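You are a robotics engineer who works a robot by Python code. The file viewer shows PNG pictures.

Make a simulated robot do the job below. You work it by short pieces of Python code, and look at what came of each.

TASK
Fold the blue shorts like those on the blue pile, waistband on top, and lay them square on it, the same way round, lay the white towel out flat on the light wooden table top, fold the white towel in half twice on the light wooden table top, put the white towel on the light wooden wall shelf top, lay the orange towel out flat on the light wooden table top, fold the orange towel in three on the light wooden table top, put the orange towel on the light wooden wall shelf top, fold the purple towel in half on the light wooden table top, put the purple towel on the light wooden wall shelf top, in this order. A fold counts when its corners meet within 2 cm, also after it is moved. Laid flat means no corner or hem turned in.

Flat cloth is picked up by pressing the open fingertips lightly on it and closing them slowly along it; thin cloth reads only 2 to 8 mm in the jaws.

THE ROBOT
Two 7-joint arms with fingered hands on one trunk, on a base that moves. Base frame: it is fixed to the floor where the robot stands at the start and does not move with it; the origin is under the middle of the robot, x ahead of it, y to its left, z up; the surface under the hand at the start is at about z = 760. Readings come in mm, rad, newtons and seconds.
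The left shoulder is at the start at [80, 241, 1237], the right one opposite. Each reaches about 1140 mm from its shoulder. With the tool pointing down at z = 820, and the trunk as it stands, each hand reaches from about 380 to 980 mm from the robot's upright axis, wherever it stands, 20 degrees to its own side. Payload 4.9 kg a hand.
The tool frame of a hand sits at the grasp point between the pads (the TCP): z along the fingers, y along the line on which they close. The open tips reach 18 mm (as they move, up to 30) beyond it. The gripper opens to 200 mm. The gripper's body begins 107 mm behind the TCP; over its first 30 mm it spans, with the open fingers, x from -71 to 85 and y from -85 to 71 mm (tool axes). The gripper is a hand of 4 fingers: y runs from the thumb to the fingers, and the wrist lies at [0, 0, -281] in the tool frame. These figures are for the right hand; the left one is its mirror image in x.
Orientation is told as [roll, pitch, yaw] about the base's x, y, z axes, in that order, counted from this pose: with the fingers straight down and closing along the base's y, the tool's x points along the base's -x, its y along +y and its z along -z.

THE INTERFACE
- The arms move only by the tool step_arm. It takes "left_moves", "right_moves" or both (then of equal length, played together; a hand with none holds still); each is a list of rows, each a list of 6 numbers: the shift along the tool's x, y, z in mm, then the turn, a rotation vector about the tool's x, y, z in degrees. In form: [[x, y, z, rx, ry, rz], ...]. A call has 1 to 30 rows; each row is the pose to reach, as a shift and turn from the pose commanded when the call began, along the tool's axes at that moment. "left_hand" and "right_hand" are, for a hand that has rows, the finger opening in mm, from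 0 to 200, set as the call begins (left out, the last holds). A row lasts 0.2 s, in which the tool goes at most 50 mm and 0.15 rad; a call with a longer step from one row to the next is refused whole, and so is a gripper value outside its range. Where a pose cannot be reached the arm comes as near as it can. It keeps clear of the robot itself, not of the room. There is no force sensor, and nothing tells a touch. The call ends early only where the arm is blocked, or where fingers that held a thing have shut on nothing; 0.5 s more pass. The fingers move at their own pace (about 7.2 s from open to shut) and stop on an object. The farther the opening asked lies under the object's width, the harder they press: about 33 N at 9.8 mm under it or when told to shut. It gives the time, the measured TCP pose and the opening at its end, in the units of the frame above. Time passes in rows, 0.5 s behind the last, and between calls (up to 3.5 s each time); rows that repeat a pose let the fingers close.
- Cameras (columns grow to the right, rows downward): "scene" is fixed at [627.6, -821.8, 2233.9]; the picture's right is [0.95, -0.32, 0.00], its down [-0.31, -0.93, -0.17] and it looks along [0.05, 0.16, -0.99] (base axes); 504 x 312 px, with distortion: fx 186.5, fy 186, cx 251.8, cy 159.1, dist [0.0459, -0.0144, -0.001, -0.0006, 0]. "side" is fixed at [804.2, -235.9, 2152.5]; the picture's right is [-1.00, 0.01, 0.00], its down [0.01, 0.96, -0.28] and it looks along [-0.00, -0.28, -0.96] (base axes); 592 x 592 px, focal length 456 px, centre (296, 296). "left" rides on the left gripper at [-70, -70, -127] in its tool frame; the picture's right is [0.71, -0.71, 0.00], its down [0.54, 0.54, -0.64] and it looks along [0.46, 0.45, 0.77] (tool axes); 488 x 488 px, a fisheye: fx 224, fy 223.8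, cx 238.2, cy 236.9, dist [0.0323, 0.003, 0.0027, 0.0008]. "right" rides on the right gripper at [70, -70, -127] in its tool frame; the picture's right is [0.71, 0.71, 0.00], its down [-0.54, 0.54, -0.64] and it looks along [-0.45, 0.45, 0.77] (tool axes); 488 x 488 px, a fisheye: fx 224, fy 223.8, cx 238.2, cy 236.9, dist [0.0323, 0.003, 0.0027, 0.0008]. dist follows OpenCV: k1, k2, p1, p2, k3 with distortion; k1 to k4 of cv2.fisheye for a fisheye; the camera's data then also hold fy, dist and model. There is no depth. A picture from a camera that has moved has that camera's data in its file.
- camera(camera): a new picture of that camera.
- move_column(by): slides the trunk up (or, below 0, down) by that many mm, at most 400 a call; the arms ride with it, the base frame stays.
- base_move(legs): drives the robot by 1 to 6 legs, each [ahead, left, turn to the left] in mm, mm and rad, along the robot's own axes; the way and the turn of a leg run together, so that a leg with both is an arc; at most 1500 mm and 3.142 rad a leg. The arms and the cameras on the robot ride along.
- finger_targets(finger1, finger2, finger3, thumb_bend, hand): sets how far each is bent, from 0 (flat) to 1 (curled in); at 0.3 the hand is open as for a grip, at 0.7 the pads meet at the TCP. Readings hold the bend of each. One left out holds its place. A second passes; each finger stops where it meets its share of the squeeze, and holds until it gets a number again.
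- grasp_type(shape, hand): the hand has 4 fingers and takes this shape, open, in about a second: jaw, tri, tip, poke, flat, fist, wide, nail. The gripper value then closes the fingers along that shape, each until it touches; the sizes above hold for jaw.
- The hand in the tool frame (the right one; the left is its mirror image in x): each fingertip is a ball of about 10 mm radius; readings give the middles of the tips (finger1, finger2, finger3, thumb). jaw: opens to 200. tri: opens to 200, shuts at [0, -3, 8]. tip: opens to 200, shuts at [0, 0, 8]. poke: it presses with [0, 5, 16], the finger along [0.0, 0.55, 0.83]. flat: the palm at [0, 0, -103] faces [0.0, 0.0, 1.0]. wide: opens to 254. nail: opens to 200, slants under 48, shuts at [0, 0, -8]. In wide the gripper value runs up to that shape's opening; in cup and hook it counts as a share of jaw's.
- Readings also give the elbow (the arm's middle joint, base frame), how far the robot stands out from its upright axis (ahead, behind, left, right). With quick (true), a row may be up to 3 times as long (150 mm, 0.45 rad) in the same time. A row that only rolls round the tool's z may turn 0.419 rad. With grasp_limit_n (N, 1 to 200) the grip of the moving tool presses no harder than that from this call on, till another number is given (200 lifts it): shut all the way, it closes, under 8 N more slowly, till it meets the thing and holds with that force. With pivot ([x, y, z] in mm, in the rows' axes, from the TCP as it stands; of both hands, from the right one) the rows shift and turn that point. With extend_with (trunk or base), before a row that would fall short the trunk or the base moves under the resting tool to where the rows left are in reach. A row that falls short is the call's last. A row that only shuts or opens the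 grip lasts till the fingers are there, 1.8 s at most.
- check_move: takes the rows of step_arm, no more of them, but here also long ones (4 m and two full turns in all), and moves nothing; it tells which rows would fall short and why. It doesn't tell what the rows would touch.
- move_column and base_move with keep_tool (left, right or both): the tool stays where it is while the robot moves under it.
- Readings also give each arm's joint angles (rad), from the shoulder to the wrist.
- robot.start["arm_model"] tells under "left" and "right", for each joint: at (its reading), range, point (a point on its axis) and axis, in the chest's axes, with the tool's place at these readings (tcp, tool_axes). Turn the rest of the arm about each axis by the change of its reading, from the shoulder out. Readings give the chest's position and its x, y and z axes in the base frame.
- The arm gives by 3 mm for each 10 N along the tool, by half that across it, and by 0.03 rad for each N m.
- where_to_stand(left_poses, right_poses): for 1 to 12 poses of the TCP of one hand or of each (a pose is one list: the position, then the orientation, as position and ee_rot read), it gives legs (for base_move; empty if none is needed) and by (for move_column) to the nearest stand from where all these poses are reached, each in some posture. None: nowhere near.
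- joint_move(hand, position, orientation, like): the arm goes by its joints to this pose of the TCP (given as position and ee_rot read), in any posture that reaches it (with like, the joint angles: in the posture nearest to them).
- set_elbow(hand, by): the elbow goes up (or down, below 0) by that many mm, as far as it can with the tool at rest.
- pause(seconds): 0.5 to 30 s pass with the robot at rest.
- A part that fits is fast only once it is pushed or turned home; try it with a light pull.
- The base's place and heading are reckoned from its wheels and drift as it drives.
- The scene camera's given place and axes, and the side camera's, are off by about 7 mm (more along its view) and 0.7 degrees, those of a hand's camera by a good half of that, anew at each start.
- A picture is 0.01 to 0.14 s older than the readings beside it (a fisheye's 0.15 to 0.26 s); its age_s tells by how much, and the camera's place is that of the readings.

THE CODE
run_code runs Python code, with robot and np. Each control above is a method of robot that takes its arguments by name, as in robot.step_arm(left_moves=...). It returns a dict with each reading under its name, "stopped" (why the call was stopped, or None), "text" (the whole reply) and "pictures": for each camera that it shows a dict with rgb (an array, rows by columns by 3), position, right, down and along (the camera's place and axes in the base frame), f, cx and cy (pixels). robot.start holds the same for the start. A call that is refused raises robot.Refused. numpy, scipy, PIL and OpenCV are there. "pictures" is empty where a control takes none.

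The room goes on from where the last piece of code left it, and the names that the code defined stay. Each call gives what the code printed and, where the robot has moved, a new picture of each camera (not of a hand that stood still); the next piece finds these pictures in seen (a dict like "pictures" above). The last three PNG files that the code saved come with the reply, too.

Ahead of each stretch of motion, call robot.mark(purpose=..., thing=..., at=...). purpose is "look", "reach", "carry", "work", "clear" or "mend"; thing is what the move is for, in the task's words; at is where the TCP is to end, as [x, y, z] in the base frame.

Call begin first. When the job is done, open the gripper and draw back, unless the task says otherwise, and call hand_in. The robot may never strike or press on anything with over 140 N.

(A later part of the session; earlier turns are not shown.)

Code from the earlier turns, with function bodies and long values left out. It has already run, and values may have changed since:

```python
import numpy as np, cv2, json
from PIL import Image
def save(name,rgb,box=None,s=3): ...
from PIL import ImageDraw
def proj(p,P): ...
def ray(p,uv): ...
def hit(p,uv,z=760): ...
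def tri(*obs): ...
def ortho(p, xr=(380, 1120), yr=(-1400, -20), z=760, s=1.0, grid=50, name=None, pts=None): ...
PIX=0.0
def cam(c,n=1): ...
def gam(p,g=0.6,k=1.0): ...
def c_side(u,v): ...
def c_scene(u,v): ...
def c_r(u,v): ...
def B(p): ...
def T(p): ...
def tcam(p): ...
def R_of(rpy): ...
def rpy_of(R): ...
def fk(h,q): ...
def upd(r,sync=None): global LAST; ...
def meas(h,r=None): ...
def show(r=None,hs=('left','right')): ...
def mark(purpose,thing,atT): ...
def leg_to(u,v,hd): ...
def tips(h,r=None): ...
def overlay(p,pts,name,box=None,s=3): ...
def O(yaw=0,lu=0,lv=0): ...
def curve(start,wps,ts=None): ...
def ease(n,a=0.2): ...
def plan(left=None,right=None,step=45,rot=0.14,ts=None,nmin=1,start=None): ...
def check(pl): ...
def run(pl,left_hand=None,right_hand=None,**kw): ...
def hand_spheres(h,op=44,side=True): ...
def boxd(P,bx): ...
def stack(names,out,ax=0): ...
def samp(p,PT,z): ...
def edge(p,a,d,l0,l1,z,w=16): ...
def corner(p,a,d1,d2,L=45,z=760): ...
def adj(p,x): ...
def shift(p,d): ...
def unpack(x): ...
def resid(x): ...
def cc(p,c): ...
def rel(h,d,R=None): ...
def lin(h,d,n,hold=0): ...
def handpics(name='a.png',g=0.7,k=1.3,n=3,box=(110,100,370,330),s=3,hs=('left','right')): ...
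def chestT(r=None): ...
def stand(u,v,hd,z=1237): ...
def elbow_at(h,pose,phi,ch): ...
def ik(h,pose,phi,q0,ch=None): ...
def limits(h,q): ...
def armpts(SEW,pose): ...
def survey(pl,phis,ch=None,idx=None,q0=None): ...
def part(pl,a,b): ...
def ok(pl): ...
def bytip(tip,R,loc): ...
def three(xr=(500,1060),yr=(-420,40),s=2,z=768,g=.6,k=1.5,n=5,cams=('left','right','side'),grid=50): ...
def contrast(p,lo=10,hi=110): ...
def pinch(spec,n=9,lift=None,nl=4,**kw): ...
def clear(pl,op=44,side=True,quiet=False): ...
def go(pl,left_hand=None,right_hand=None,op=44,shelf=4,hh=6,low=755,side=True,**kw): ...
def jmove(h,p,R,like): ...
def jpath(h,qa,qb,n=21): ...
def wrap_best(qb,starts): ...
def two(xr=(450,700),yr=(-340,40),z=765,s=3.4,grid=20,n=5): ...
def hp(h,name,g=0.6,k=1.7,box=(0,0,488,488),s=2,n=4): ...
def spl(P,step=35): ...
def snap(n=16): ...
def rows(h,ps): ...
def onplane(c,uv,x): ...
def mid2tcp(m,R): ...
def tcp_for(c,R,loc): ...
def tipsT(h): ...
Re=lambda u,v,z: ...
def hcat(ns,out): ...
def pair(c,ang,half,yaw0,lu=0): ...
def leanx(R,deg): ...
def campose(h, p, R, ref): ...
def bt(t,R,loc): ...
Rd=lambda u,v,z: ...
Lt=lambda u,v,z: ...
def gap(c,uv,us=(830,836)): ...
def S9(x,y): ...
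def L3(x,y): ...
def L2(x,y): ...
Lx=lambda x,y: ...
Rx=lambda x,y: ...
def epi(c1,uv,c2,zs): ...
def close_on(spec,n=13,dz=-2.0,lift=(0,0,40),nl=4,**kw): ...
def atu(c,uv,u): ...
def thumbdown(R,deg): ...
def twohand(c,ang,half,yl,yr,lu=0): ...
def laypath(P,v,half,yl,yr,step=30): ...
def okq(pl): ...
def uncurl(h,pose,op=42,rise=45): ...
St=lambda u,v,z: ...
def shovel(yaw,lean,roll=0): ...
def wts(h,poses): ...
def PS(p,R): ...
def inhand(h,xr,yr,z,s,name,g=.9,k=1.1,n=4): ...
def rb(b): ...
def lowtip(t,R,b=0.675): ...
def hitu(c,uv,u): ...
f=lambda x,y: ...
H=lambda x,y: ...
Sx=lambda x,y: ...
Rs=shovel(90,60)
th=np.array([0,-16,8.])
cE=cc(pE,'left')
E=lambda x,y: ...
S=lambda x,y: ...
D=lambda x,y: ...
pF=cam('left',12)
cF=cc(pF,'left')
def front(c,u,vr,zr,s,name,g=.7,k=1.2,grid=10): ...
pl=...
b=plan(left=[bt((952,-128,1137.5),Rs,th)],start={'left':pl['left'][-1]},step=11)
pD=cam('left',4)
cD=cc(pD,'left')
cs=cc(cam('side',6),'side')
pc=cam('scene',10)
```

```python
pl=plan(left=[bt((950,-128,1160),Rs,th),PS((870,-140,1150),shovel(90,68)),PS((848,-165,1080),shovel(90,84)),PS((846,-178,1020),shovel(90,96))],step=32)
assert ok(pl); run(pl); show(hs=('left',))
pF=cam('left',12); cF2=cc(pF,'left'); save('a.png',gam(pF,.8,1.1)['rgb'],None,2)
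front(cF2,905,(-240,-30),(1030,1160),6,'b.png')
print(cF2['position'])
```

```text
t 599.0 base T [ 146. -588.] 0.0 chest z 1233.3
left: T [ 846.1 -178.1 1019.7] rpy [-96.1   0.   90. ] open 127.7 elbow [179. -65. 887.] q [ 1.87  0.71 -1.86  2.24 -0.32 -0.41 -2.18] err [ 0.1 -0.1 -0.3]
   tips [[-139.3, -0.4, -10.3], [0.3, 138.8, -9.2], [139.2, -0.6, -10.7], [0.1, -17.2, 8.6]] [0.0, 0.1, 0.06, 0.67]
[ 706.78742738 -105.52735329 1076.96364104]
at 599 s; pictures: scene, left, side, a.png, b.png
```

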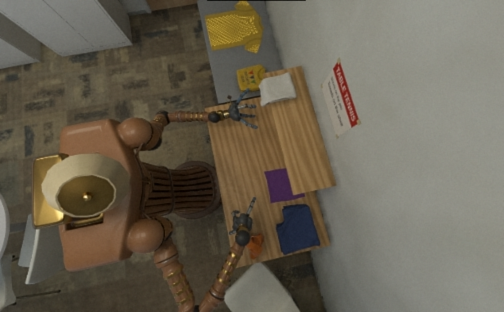

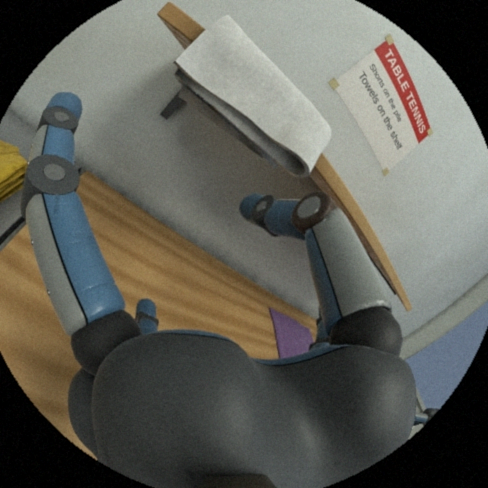

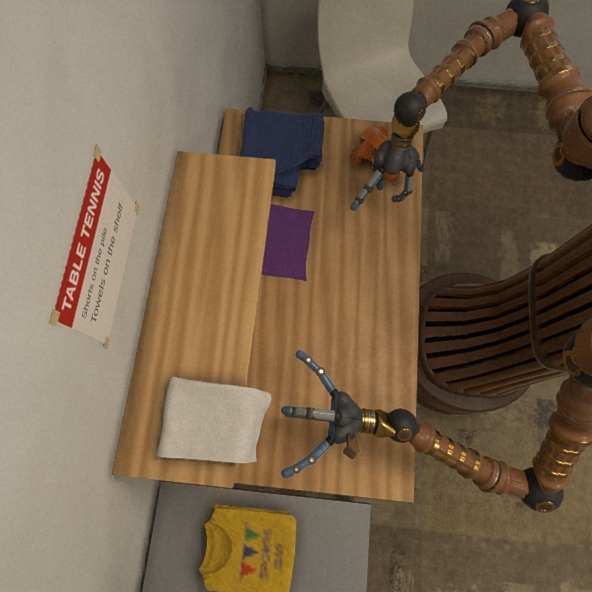

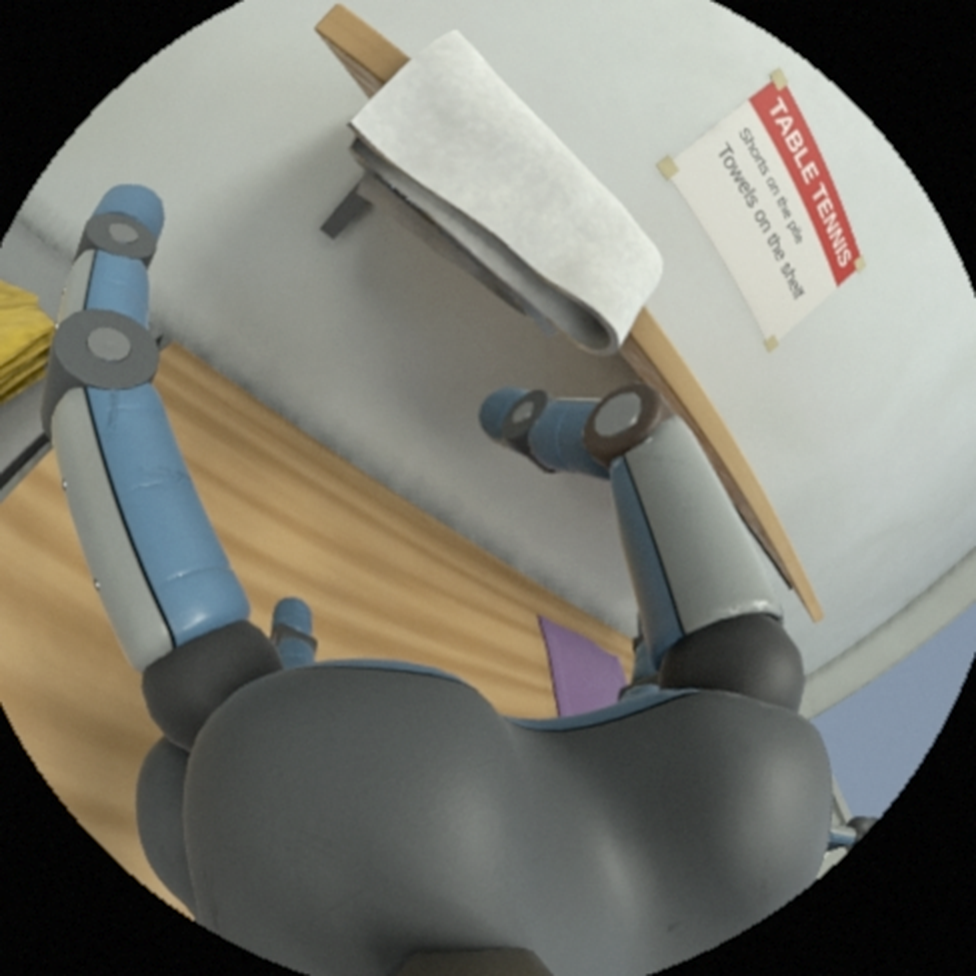

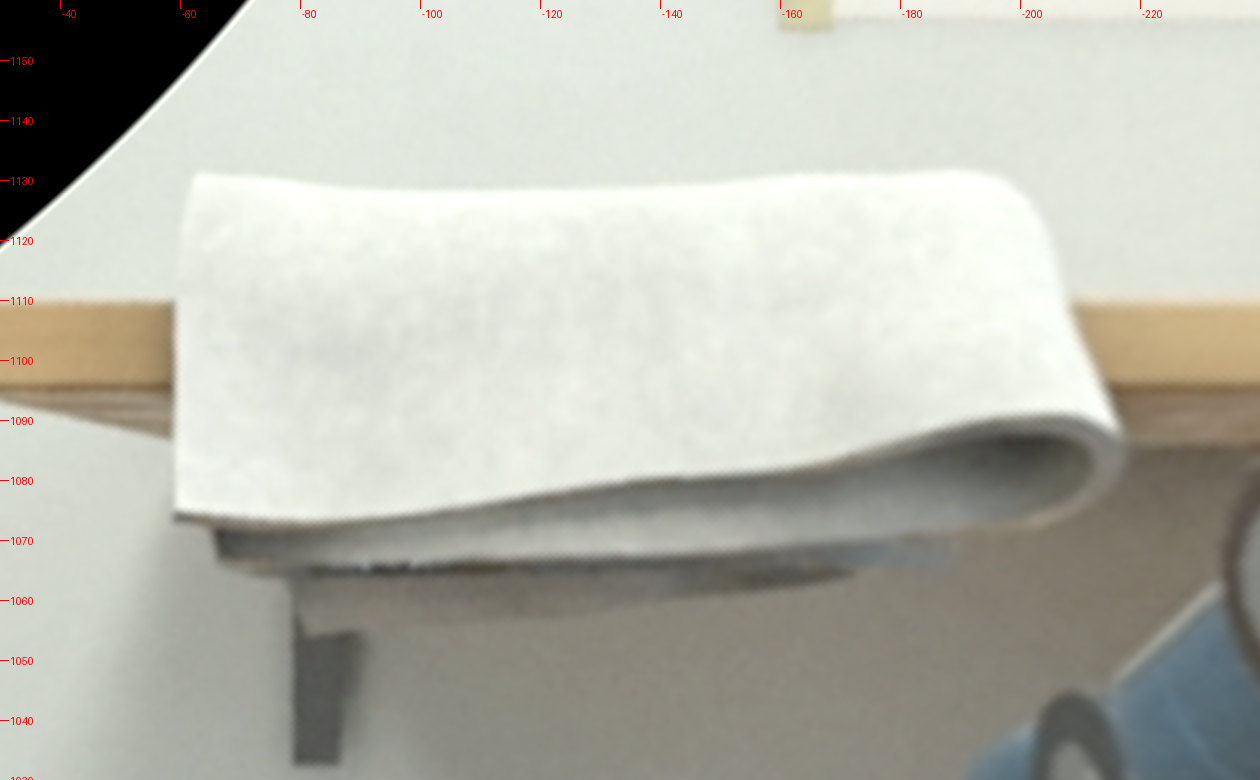

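```python
pF=cam('left',30); cF2=cc(pF,'left')
c=dict(cF2); x=c['rgb'].astype(float); c['rgb']=np.clip((x-45)*3.6,0,255).astype(np.uint8)
front(c,922,(-240,-50),(1040,1100),7,'b.png',g=1,k=1)
print(cF2['rgb'][120,215],cF2['rgb'][150,215])
```

```text
[65 63 56] [84 82 73]
at 599 s; pictures: b.png
```

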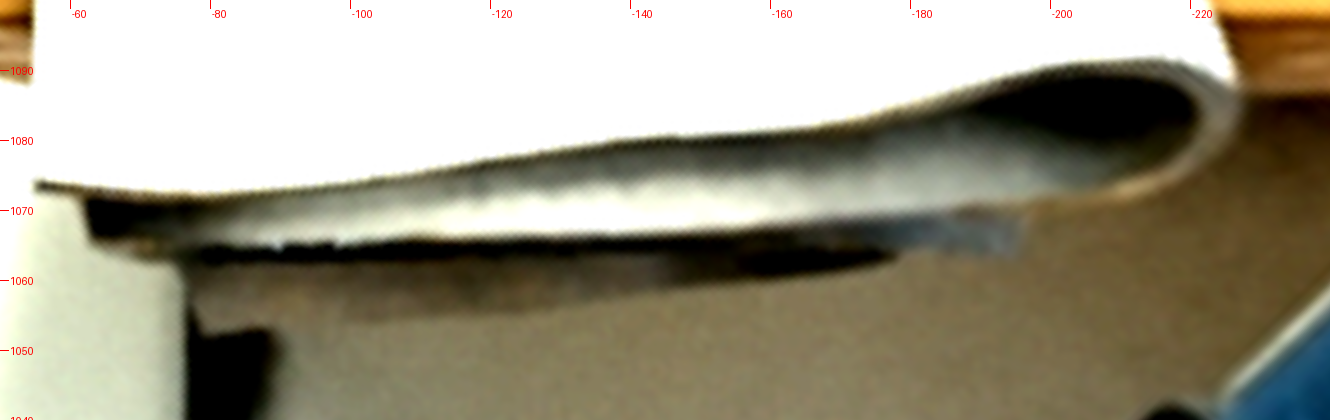

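```python
mark('mend','white towel',(930,-115,920))
r=upd(robot.finger_targets(hand='left',thumb_bend=0.1,finger2=0.6)); print(r['left_fingertips'])
Rh=shovel(90,84); tf=np.array([0,-139,-10.])
pl=plan(left=[bt((885,-118,1035),Rh,tf)],step=30)
assert ok(pl); run(pl); show(hs=('left',)); print(tipsT('left'))
pF=cam('left',16); cG=cc(pF,'left'); save('a.png',gam(pF,.7,1.2)['rgb'],None,2)
front(cG,920,(-240,-30),(1020,1140),6,'b.png',g=.7,k=1.5)
print(cG['position'])
```

```text
[[-139.3, -0.4, -10.3], [0.2, 79.4, 13.1], [139.2, -0.6, -10.7], [0.6, -109.8, 8.1]]
t 602.0 base T [ 146. -588.] 0.0 chest z 1233.3
left: T [ 880.1 -117.8  896.1] rpy [-84.    0.3  89.8] open 182.7 elbow [194. -23. 924.] q [ 1.78  0.83 -1.87  2.   -0.24 -0.34 -2.11] err [-0.3  0.2  0.4]
   tips [[-139.3, -0.4, -10.3], [0.4, 35.5, 8.8], [139.2, -0.6, -10.7], [0.5, -139.4, -10.2]] [0.0, 0.6, 0.06, 0.1]
[[ 870.4   21.5  896.9]
 [ 885.1 -118.4  859.9]
 [ 869.  -257.   898.5]
 [ 884.5 -117.7 1035.8]]
[756.03603599 -44.49536826 980.81890194]
at 602 s; pictures: scene, left, side, a.png, b.png
```

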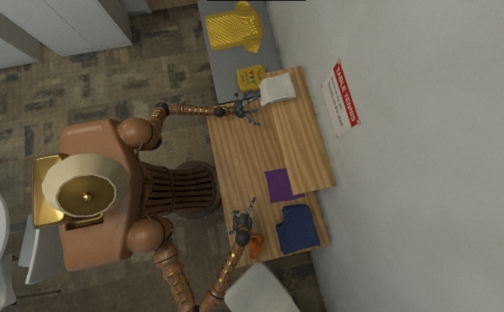

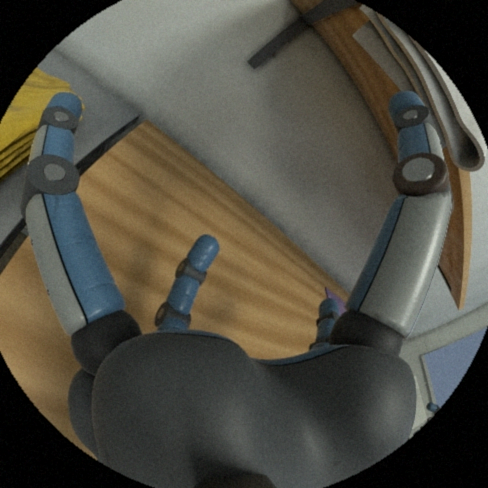

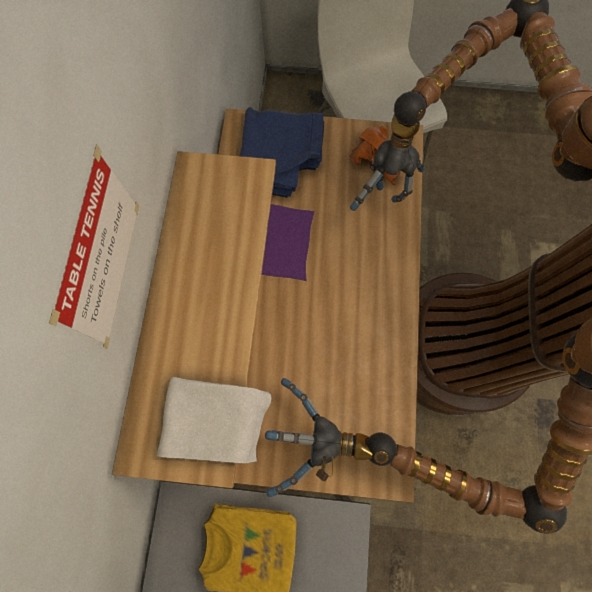

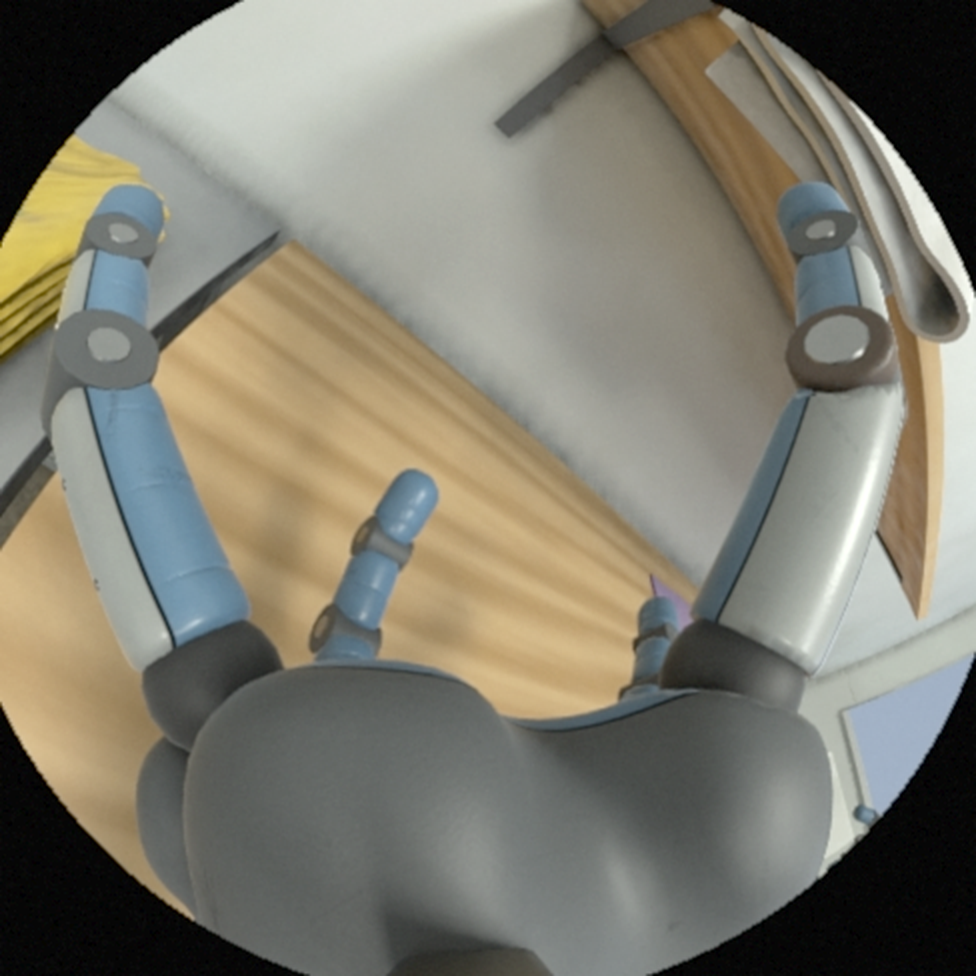

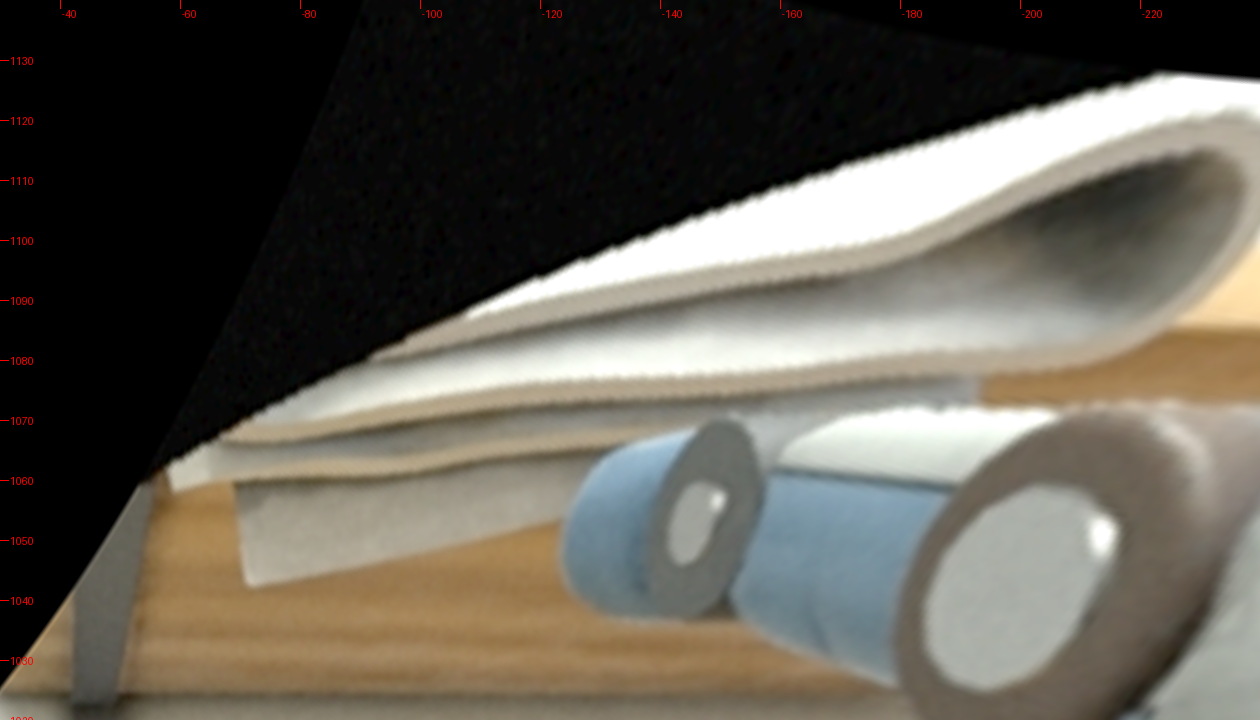

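```python
def fp(c,u,v,z): return (c,proj(c,np.array([u,v,z],float)))
print('bottom corner',tri(fp(cG,920,-71.5,1042.5),fp(cF2,922,-78.5,1052)))
print('second corner',tri(fp(cG,920,-66.5,1066.5),fp(cF2,922,-63,1066.5)))
print('third corner',tri(fp(cG,920,-58.5,1058.5),fp(cF2,922,-63,1066)))
# edges: intersect cG rays with the surfaces swept by cF2 edge curves
def cross(cA,uA,pts,cB,uB,curve):
    cv_=np.array(curve,float)
    for v,z in pts:
        d=np.array([uA,v,z])-cA['position']; best=None
        for t in np.linspace(.7,1.5,400):
            X=cA['position']+d*t; e=X-cB['position']; Y=cB['position']+e*(uB-cB['position'][0])/e[0]
            r=abs(Y[2]-np.interp(-Y[1],-cv_[:,0],cv_[:,1]))
            if best is None or r<best[0]: best=(r,X)
        print('   ',best[1].round(1))
print('bottom'); cross(cG,920,[(-71.5,1042.5),(-100,1048),(-122,1053)],cF2,922,[(-78,1052),(-110,1055),(-140,1058),(-178,1063)])
print('third'); cross(cG,920,[(-60,1059),(-80,1061),(-100,1062),(-130,1066)],cF2,922,[(-62,1065),(-75,1063),(-110,1063),(-150,1064)])
print('second'); cross(cG,920,[(-70,1067),(-100,1072),(-130,1075),(-190,1079)],cF2,922,[(-62,1066),(-80,1065),(-120,1066),(-160,1067),(-200,1071)])
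```

```text
bottom corner (array([ 941.13048162,  -75.53419353, 1050.10711359]), [0.6501165914037259, 0.6501165914037564])
second corner (array([ 917.65419322,  -65.05448033, 1066.04869552]), [1.3523308971023364, 1.3523308971024293])
third corner (array([ 935.14809534,  -60.09059838, 1065.49000695]), [0.3459577491814316, 0.34595774918136823])
bottom
    [ 939.8  -74.8 1050. ]
    [ 932.9 -104.4 1053.3]
    [ 926.7 -125.2 1055.9]
third
    [ 931.3  -61.1 1064.4]
    [ 923.7  -80.8 1062.8]
    [ 922.1 -100.7 1063. ]
    [ 915.8 -127.8 1063.8]
second
    [ 917.8  -69.7 1065.9]
    [ 909.3  -96.4 1066. ]
    [ 906.  -122.7 1067. ]
    [ 904.7 -176.4 1069.8]
at 602 s; pictures: none, as the robot has not moved
```

```python
Rh=shovel(90,87)
pl=plan(left=[bt((915,-93,1043),Rh,tf),bt((931,-91,1051),Rh,tf),bt((937,-91,1060),Rh,tf),bt((934,-91,1071),Rh,tf)],step=9)
assert ok(pl); run(pl); show(hs=('left',)); print(tipsT('left'))
pF=cam('left',12); cG=cc(pF,'left'); save('a.png',gam(pF,.7,1.3)['rgb'],(300,0,488,240),4)
```

```text
t 604.8 base T [ 146. -588.] 0.0 chest z 1233.2
left: T [936.7 -91.3 931.4] rpy [-87.    0.2  90. ] open 182.7 elbow [246. -14. 933.] q [ 1.62  0.85 -1.71  1.88 -0.21 -0.3  -2.09] err [ 0.  -0.3 -0.3]
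   tips [[-139.3, -0.4, -10.3], [0.4, 35.5, 8.8], [139.2, -0.6, -10.7], [0.5, -139.4, -10.2]] [0.0, 0.6, 0.06, 0.1]
[[ 926.6   48.   931.8]
 [ 943.6  -91.9  895.5]
 [ 926.  -230.5  933.1]
 [ 933.9  -91.2 1071.1]]
at 606 s; pictures: scene, left, side, a.png
```

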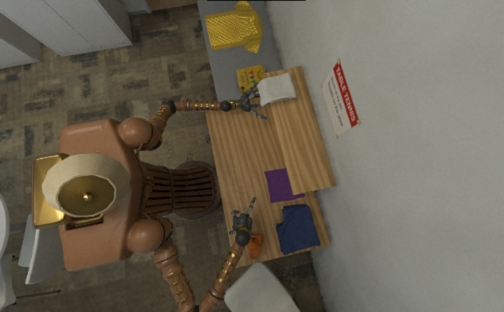

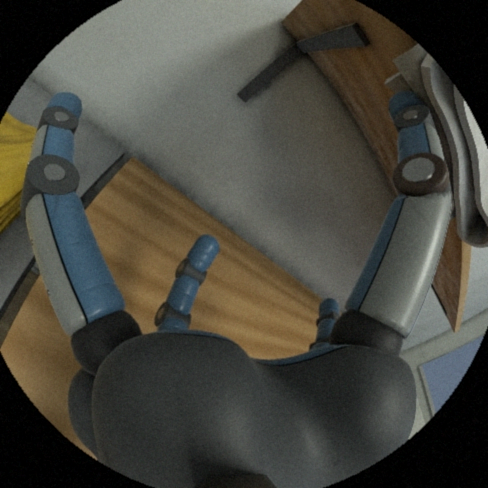

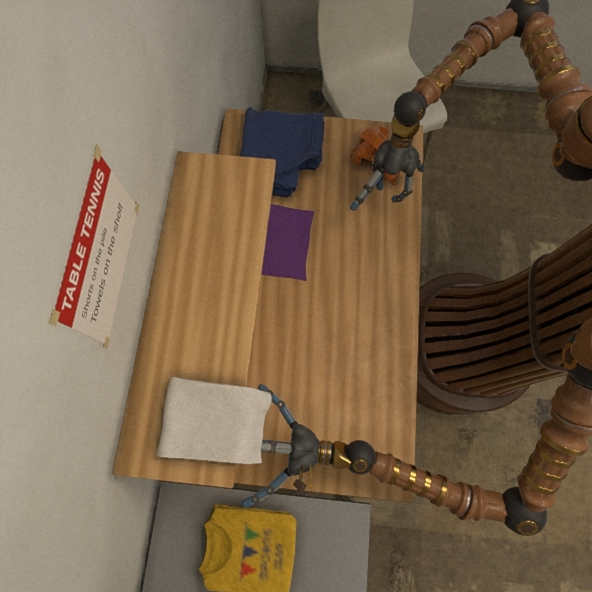

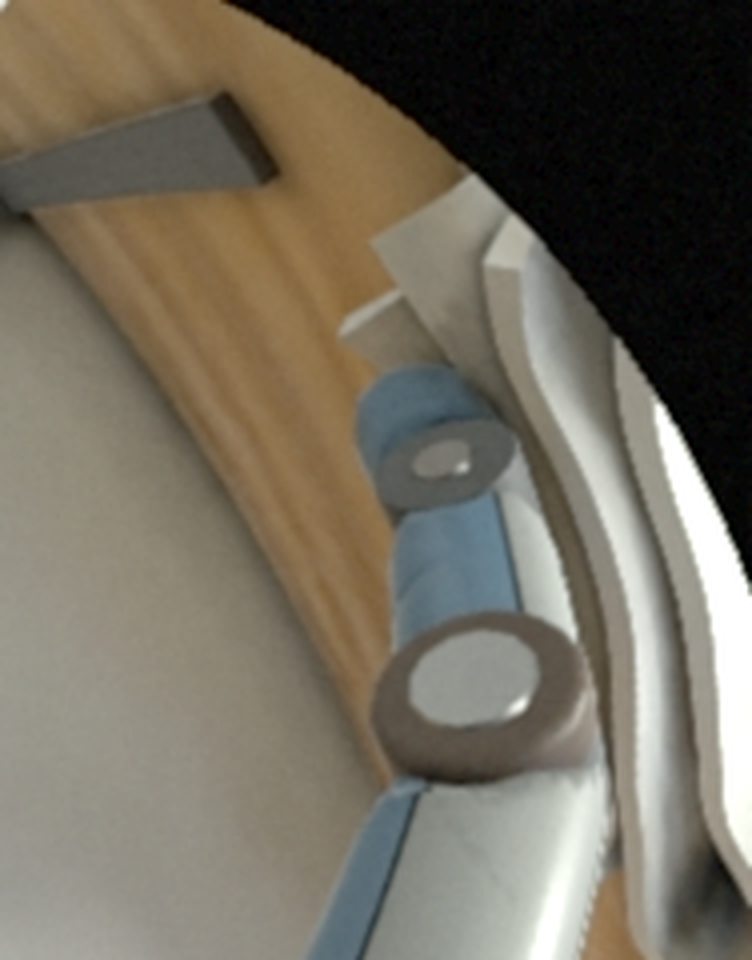

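```python
def hitv(c,uv,v):
    d=ray(c,uv); return (c['position']+d*(v-c['position'][1])/d[1]).round(1)
A=lambda x,y:(300+x/4,y/4)
print(cG['position'])
for nm,xy,vs in(('third corner',(373,243),(-57,-60,-64)),('third edge at ball',(447,365),(-75,-82,-90)),('bottom corner',(338,335),(-73,-76,-80)),('second corner',(487,262),(-62,-66))):
    print(nm,[hitv(cG,A(*xy),v).tolist() for v in vs])
print(proj(cG,tipsT('left')[3]))
save('a.png',gam(cG,.55,1.3)['rgb'],(370,30,470,150),9)
```

```text
[ 808.32794715  -18.62927298 1009.54785296]
third corner [[916.4, -57.0, 1068.2], [924.9, -60.0, 1072.8], [936.1, -64.0, 1078.9]]
third edge at ball [[915.0, -75.0, 1069.4], [928.2, -82.0, 1076.8], [943.3, -90.0, 1085.3]]
bottom corner [[937.9, -73.0, 1067.4], [945.0, -76.0, 1070.6], [954.5, -80.0, 1074.8]]
second corner [[904.6, -62.0, 1074.4], [913.5, -66.0, 1080.4]]
[405.10497099 107.27264771]
at 606 s; pictures: a.png
```

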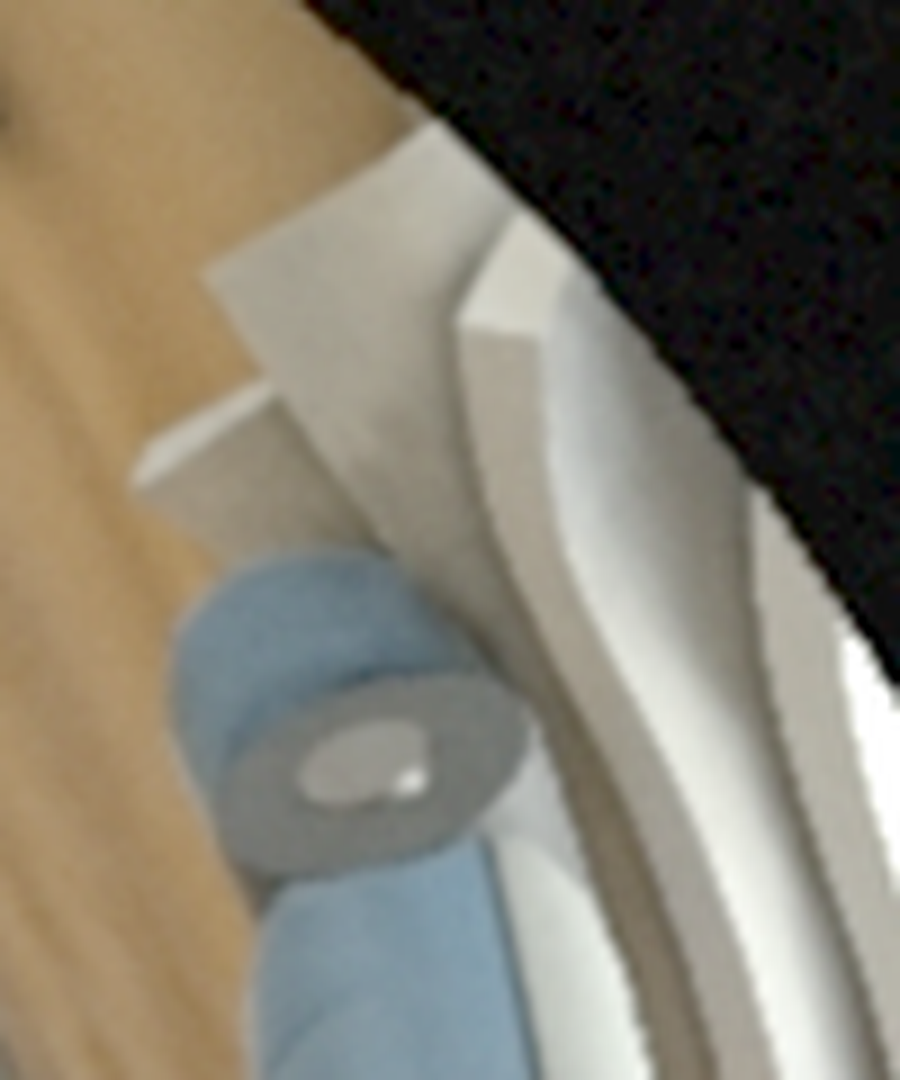

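```python
pl=plan(left=[bt((922,-92,1077),Rh,tf),bt((909,-94,1090),Rh,tf),bt((902,-96,1107),Rh,tf),bt((903,-98,1124),Rh,tf)],step=9)
assert ok(pl); run(pl); show(hs=('left',)); print(tipsT('left'))
pF=cam('left',12); cG=cc(pF,'left'); save('a.png',gam(pF,.6,1.3)['rgb'],(290,0,488,280),4)
ps=cam('side',10); save('b.png',gam(ps,.9,1.1)['rgb'],(150,360,310,490),6)
```

```text
t 610.9 base T [ 146. -588.] 0.0 chest z 1233.3
left: T [905.4 -98.1 984.8] rpy [-87.    0.2  90. ] open 182.7 elbow [224.  12. 963.] q [ 1.68  0.94 -1.73  2.03 -0.13 -0.4  -2.1 ] err [-0.4 -0.1  0.1]
   tips [[-139.3, -0.4, -10.3], [0.4, 35.5, 8.8], [139.2, -0.6, -10.7], [0.5, -139.4, -10.2]] [0.0, 0.6, 0.06, 0.1]
[[ 895.2   41.2  985.2]
 [ 912.3  -98.6  948.9]
 [ 894.6 -237.2  986.5]
 [ 902.5  -98.  1124.5]]
at 611 s; pictures: scene, left, side, a.png, b.png
```

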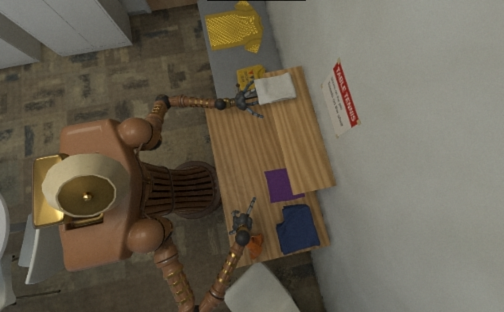

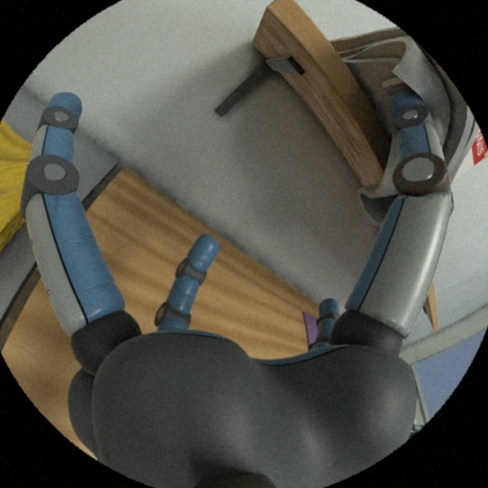

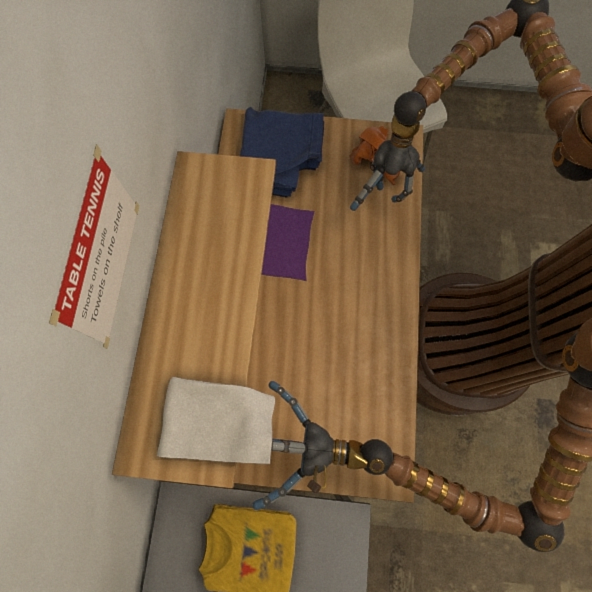

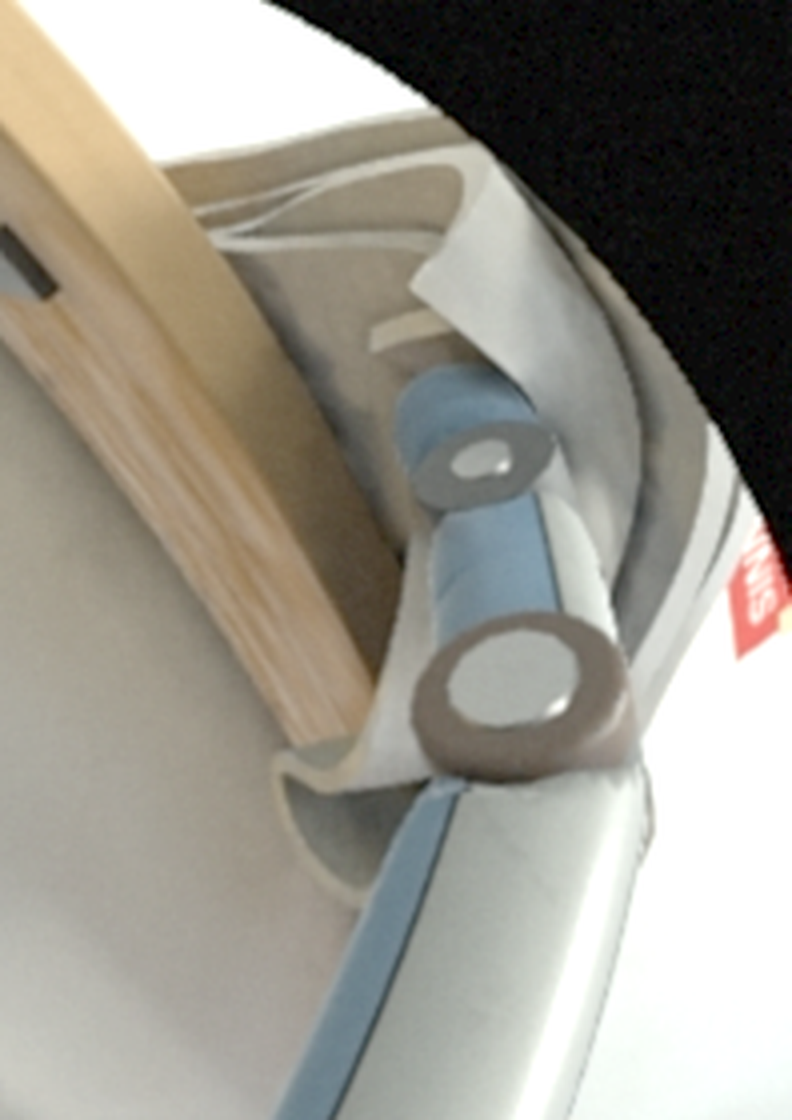

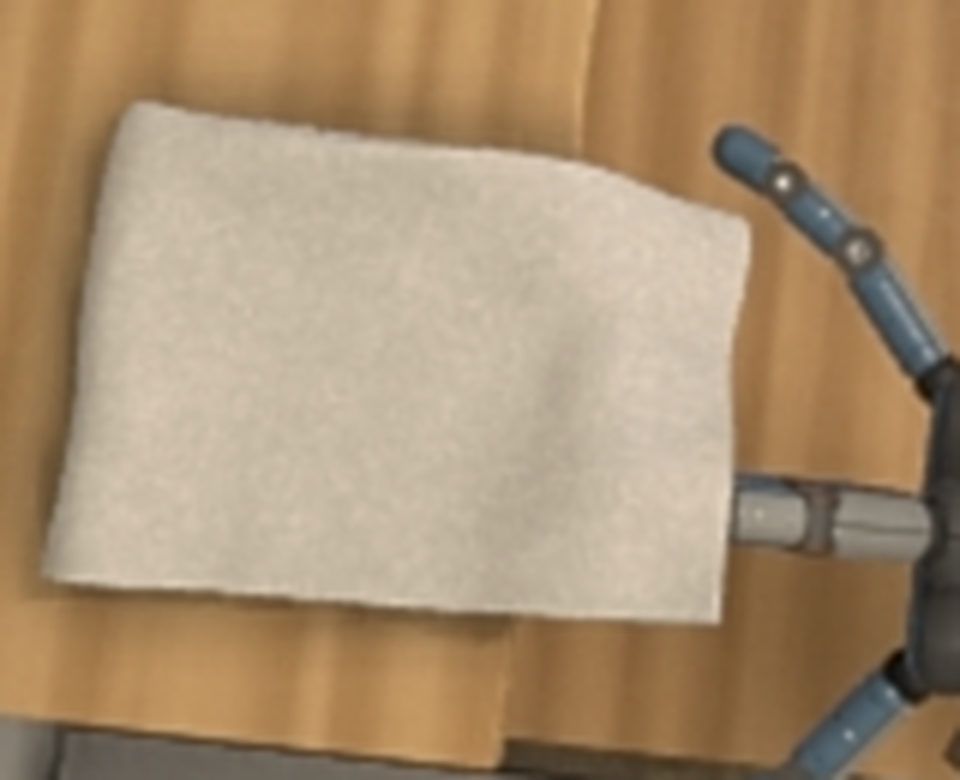

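```python
pl=plan(left=[bt((882,-94,1123),Rh,tf),bt((866,-91,1114),Rh,tf),bt((858,-92,1092),Rh,tf)],step=9)
b=plan(left=[bt((850,-150,1075),shovel(90,92),tf)],start={'left':pl['left'][-1]},step=25)
pl={'left':pl['left']+b['left']}
assert ok(pl); run(pl); show(hs=('left',)); print(tipsT('left'))
pF=cam('left',12); cG=cc(pF,'left'); save('a.png',gam(pF,.6,1.3)['rgb'],(250,0,488,240),4)
front(cG,920,(-240,-30),(1020,1140),6,'b.png',g=.7,k=1.5)
```

```text
t 614.0 base T [ 146. -588.] 0.0 chest z 1233.3
left: T [ 864.6 -150.7  936.8] rpy [-91.9   0.   89.8] open 182.7 elbow [178. -64. 888.] q [ 1.87  0.72 -1.9   2.08 -0.43 -0.3  -2.05] err [-0.3 -0.7  0.4]
   tips [[-139.3, -0.4, -10.3], [0.4, 35.5, 8.8], [139.2, -0.6, -10.7], [0.5, -139.4, -10.2]] [0.0, 0.6, 0.06, 0.1]
[[ 854.7  -11.3  936.9]
 [ 874.6 -151.1  901.6]
 [ 853.5 -289.8  937. ]
 [ 849.8 -151.1 1075.8]]
at 615 s; pictures: scene, left, side, a.png, b.png
```

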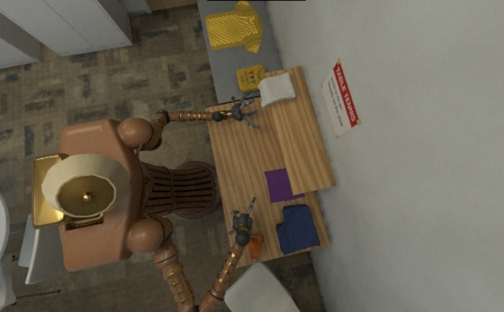

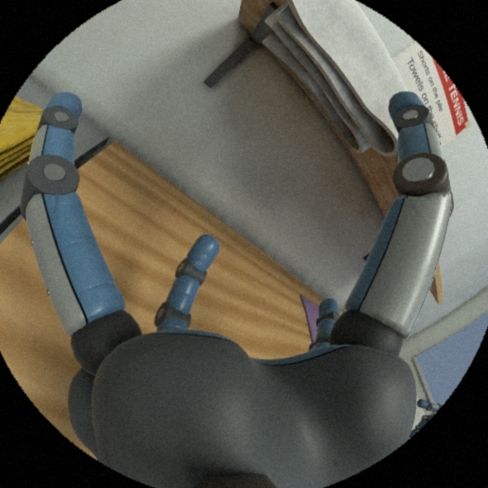

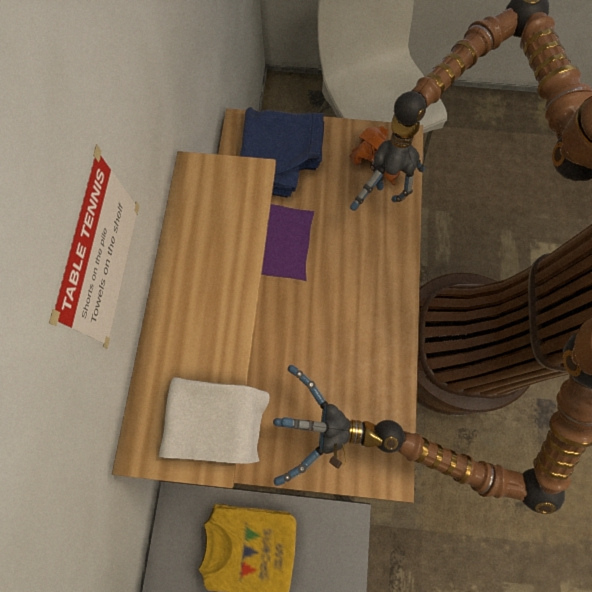

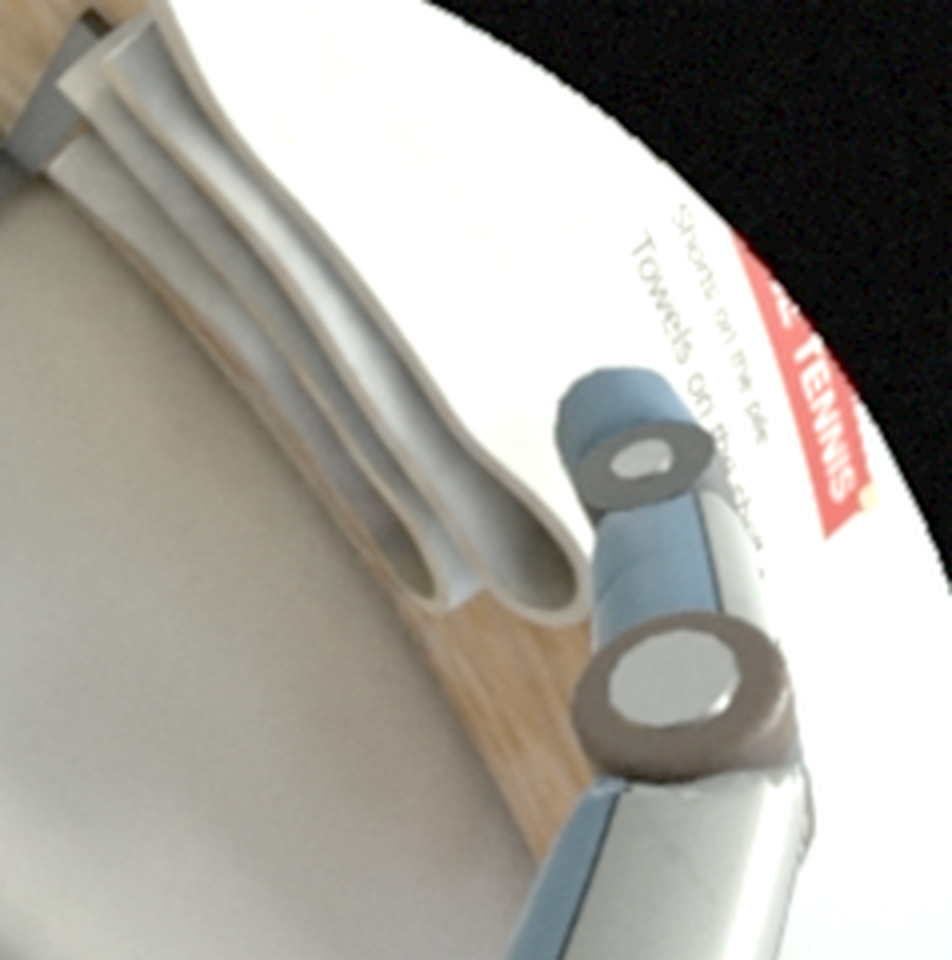

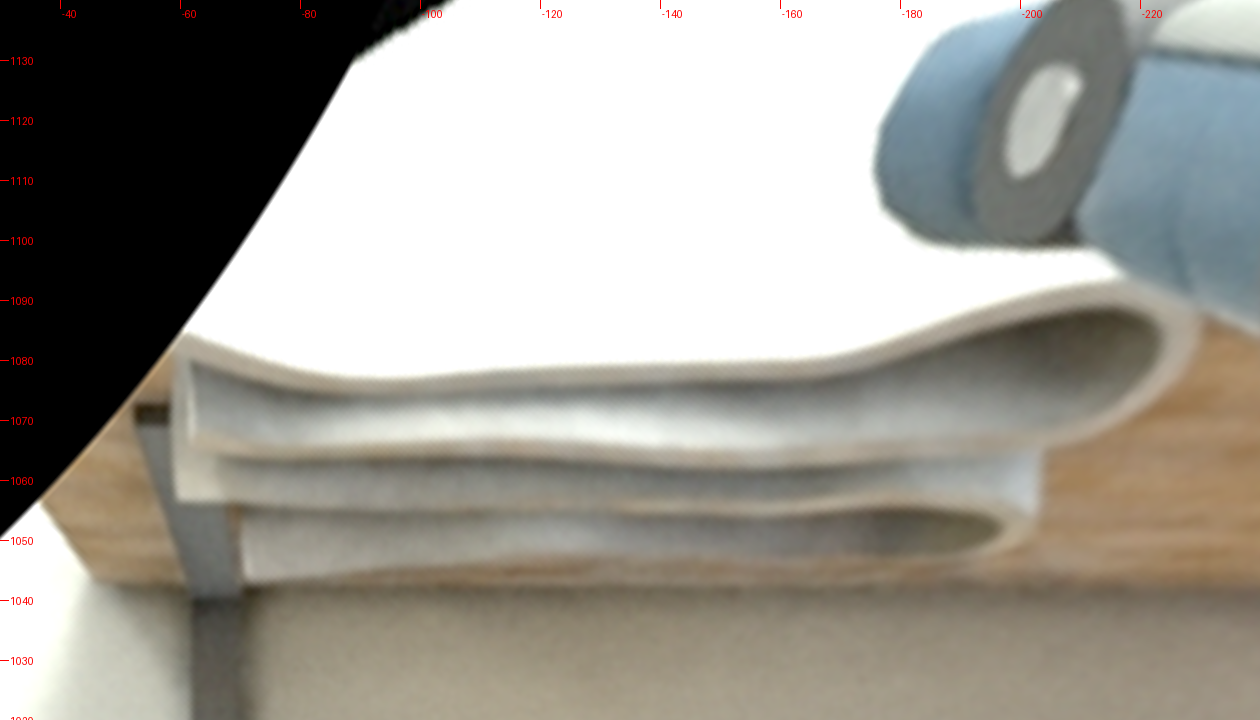

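```python
mark('carry','white towel',(1150,-131,1153))
r=upd(robot.finger_targets(hand='left',thumb_bend=0.64,finger2=0.68)); print(r['left_fingertips'])
f2=np.array([0,16,7.5]); Rt=shovel(103,26)
pl=plan(left=[PS((842,-146,1050),shovel(90,80)),PS((862,-140,1180),shovel(94,58)),PS((985,-134,1208),shovel(102,32)),bt((1052,-133,1170),Rt,f2),bt((1055,-133,1139.5),Rt,f2)],step=36)
for p,R in pl['left'][-12:]: print((p+R@f2).round(0),end=' ')
b=plan(left=[bt((1100,-133,1139.5),Rt,f2)],start={'left':pl['left'][-1]},step=10)
print(clear(pl,20)); assert ok({'left':pl['left']+b['left']}); run(pl); show(hs=('left',)); print(tipsT('left'))
cs=cc(cam('side',6),'side'); ortho(gam(cs,.9,1.1),xr=(840,1230),yr=(-300,30),z=1132,s=2.5,name='b.png')
```

```text
[[-139.3, -0.4, -10.3], [-0.3, 14.9, 7.8], [139.2, -0.6, -10.7], [0.0, -41.4, 12.3]]
[ 859. -140. 1161.] [ 869. -139. 1170.] [ 887. -139. 1178.] [ 910. -138. 1185.] [ 936. -137. 1190.] [ 963. -136. 1193.] [ 990. -135. 1192.] [1024. -134. 1186.] [1047. -133. 1176.] [1053. -133. 1165.] [1055. -133. 1150.] [1055. -133. 1139.] rows 21 lshelf=4@20 lwall=97@20 llow=876@0 hh=480@1
{('l', 'shelf'): (4, 20), ('l', 'wall'): (97, 20), ('l', 'low'): (876, 0), 'hh': (480, 1)}
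t 620.9 base T [ 146. -588.] 0.0 chest z 1234.1
left: T [1065.  -131.5 1154.6] rpy [-26.    0.2 102.8] open 128.6 elbow [ 545.  -52. 1343.] q [ 0.84  1.81 -1.52  1.18  1.52 -1.33 -2.54] err [-0.8 -1.   1.3]
   tips [[-139.3, -0.4, -10.3], [0.2, 12.8, 7.9], [139.2, -0.6, -10.7], [0.2, -25.7, 7.7]] [0.0, 0.69, 0.06, 0.64]
[[1030.     3.5 1163.6]
 [1057.2 -133.5 1141.9]
 [1091.9 -268.1 1164.9]
 [1090.8 -125.8 1159. ]]
at 621 s; pictures: scene, left, side, b.png
```

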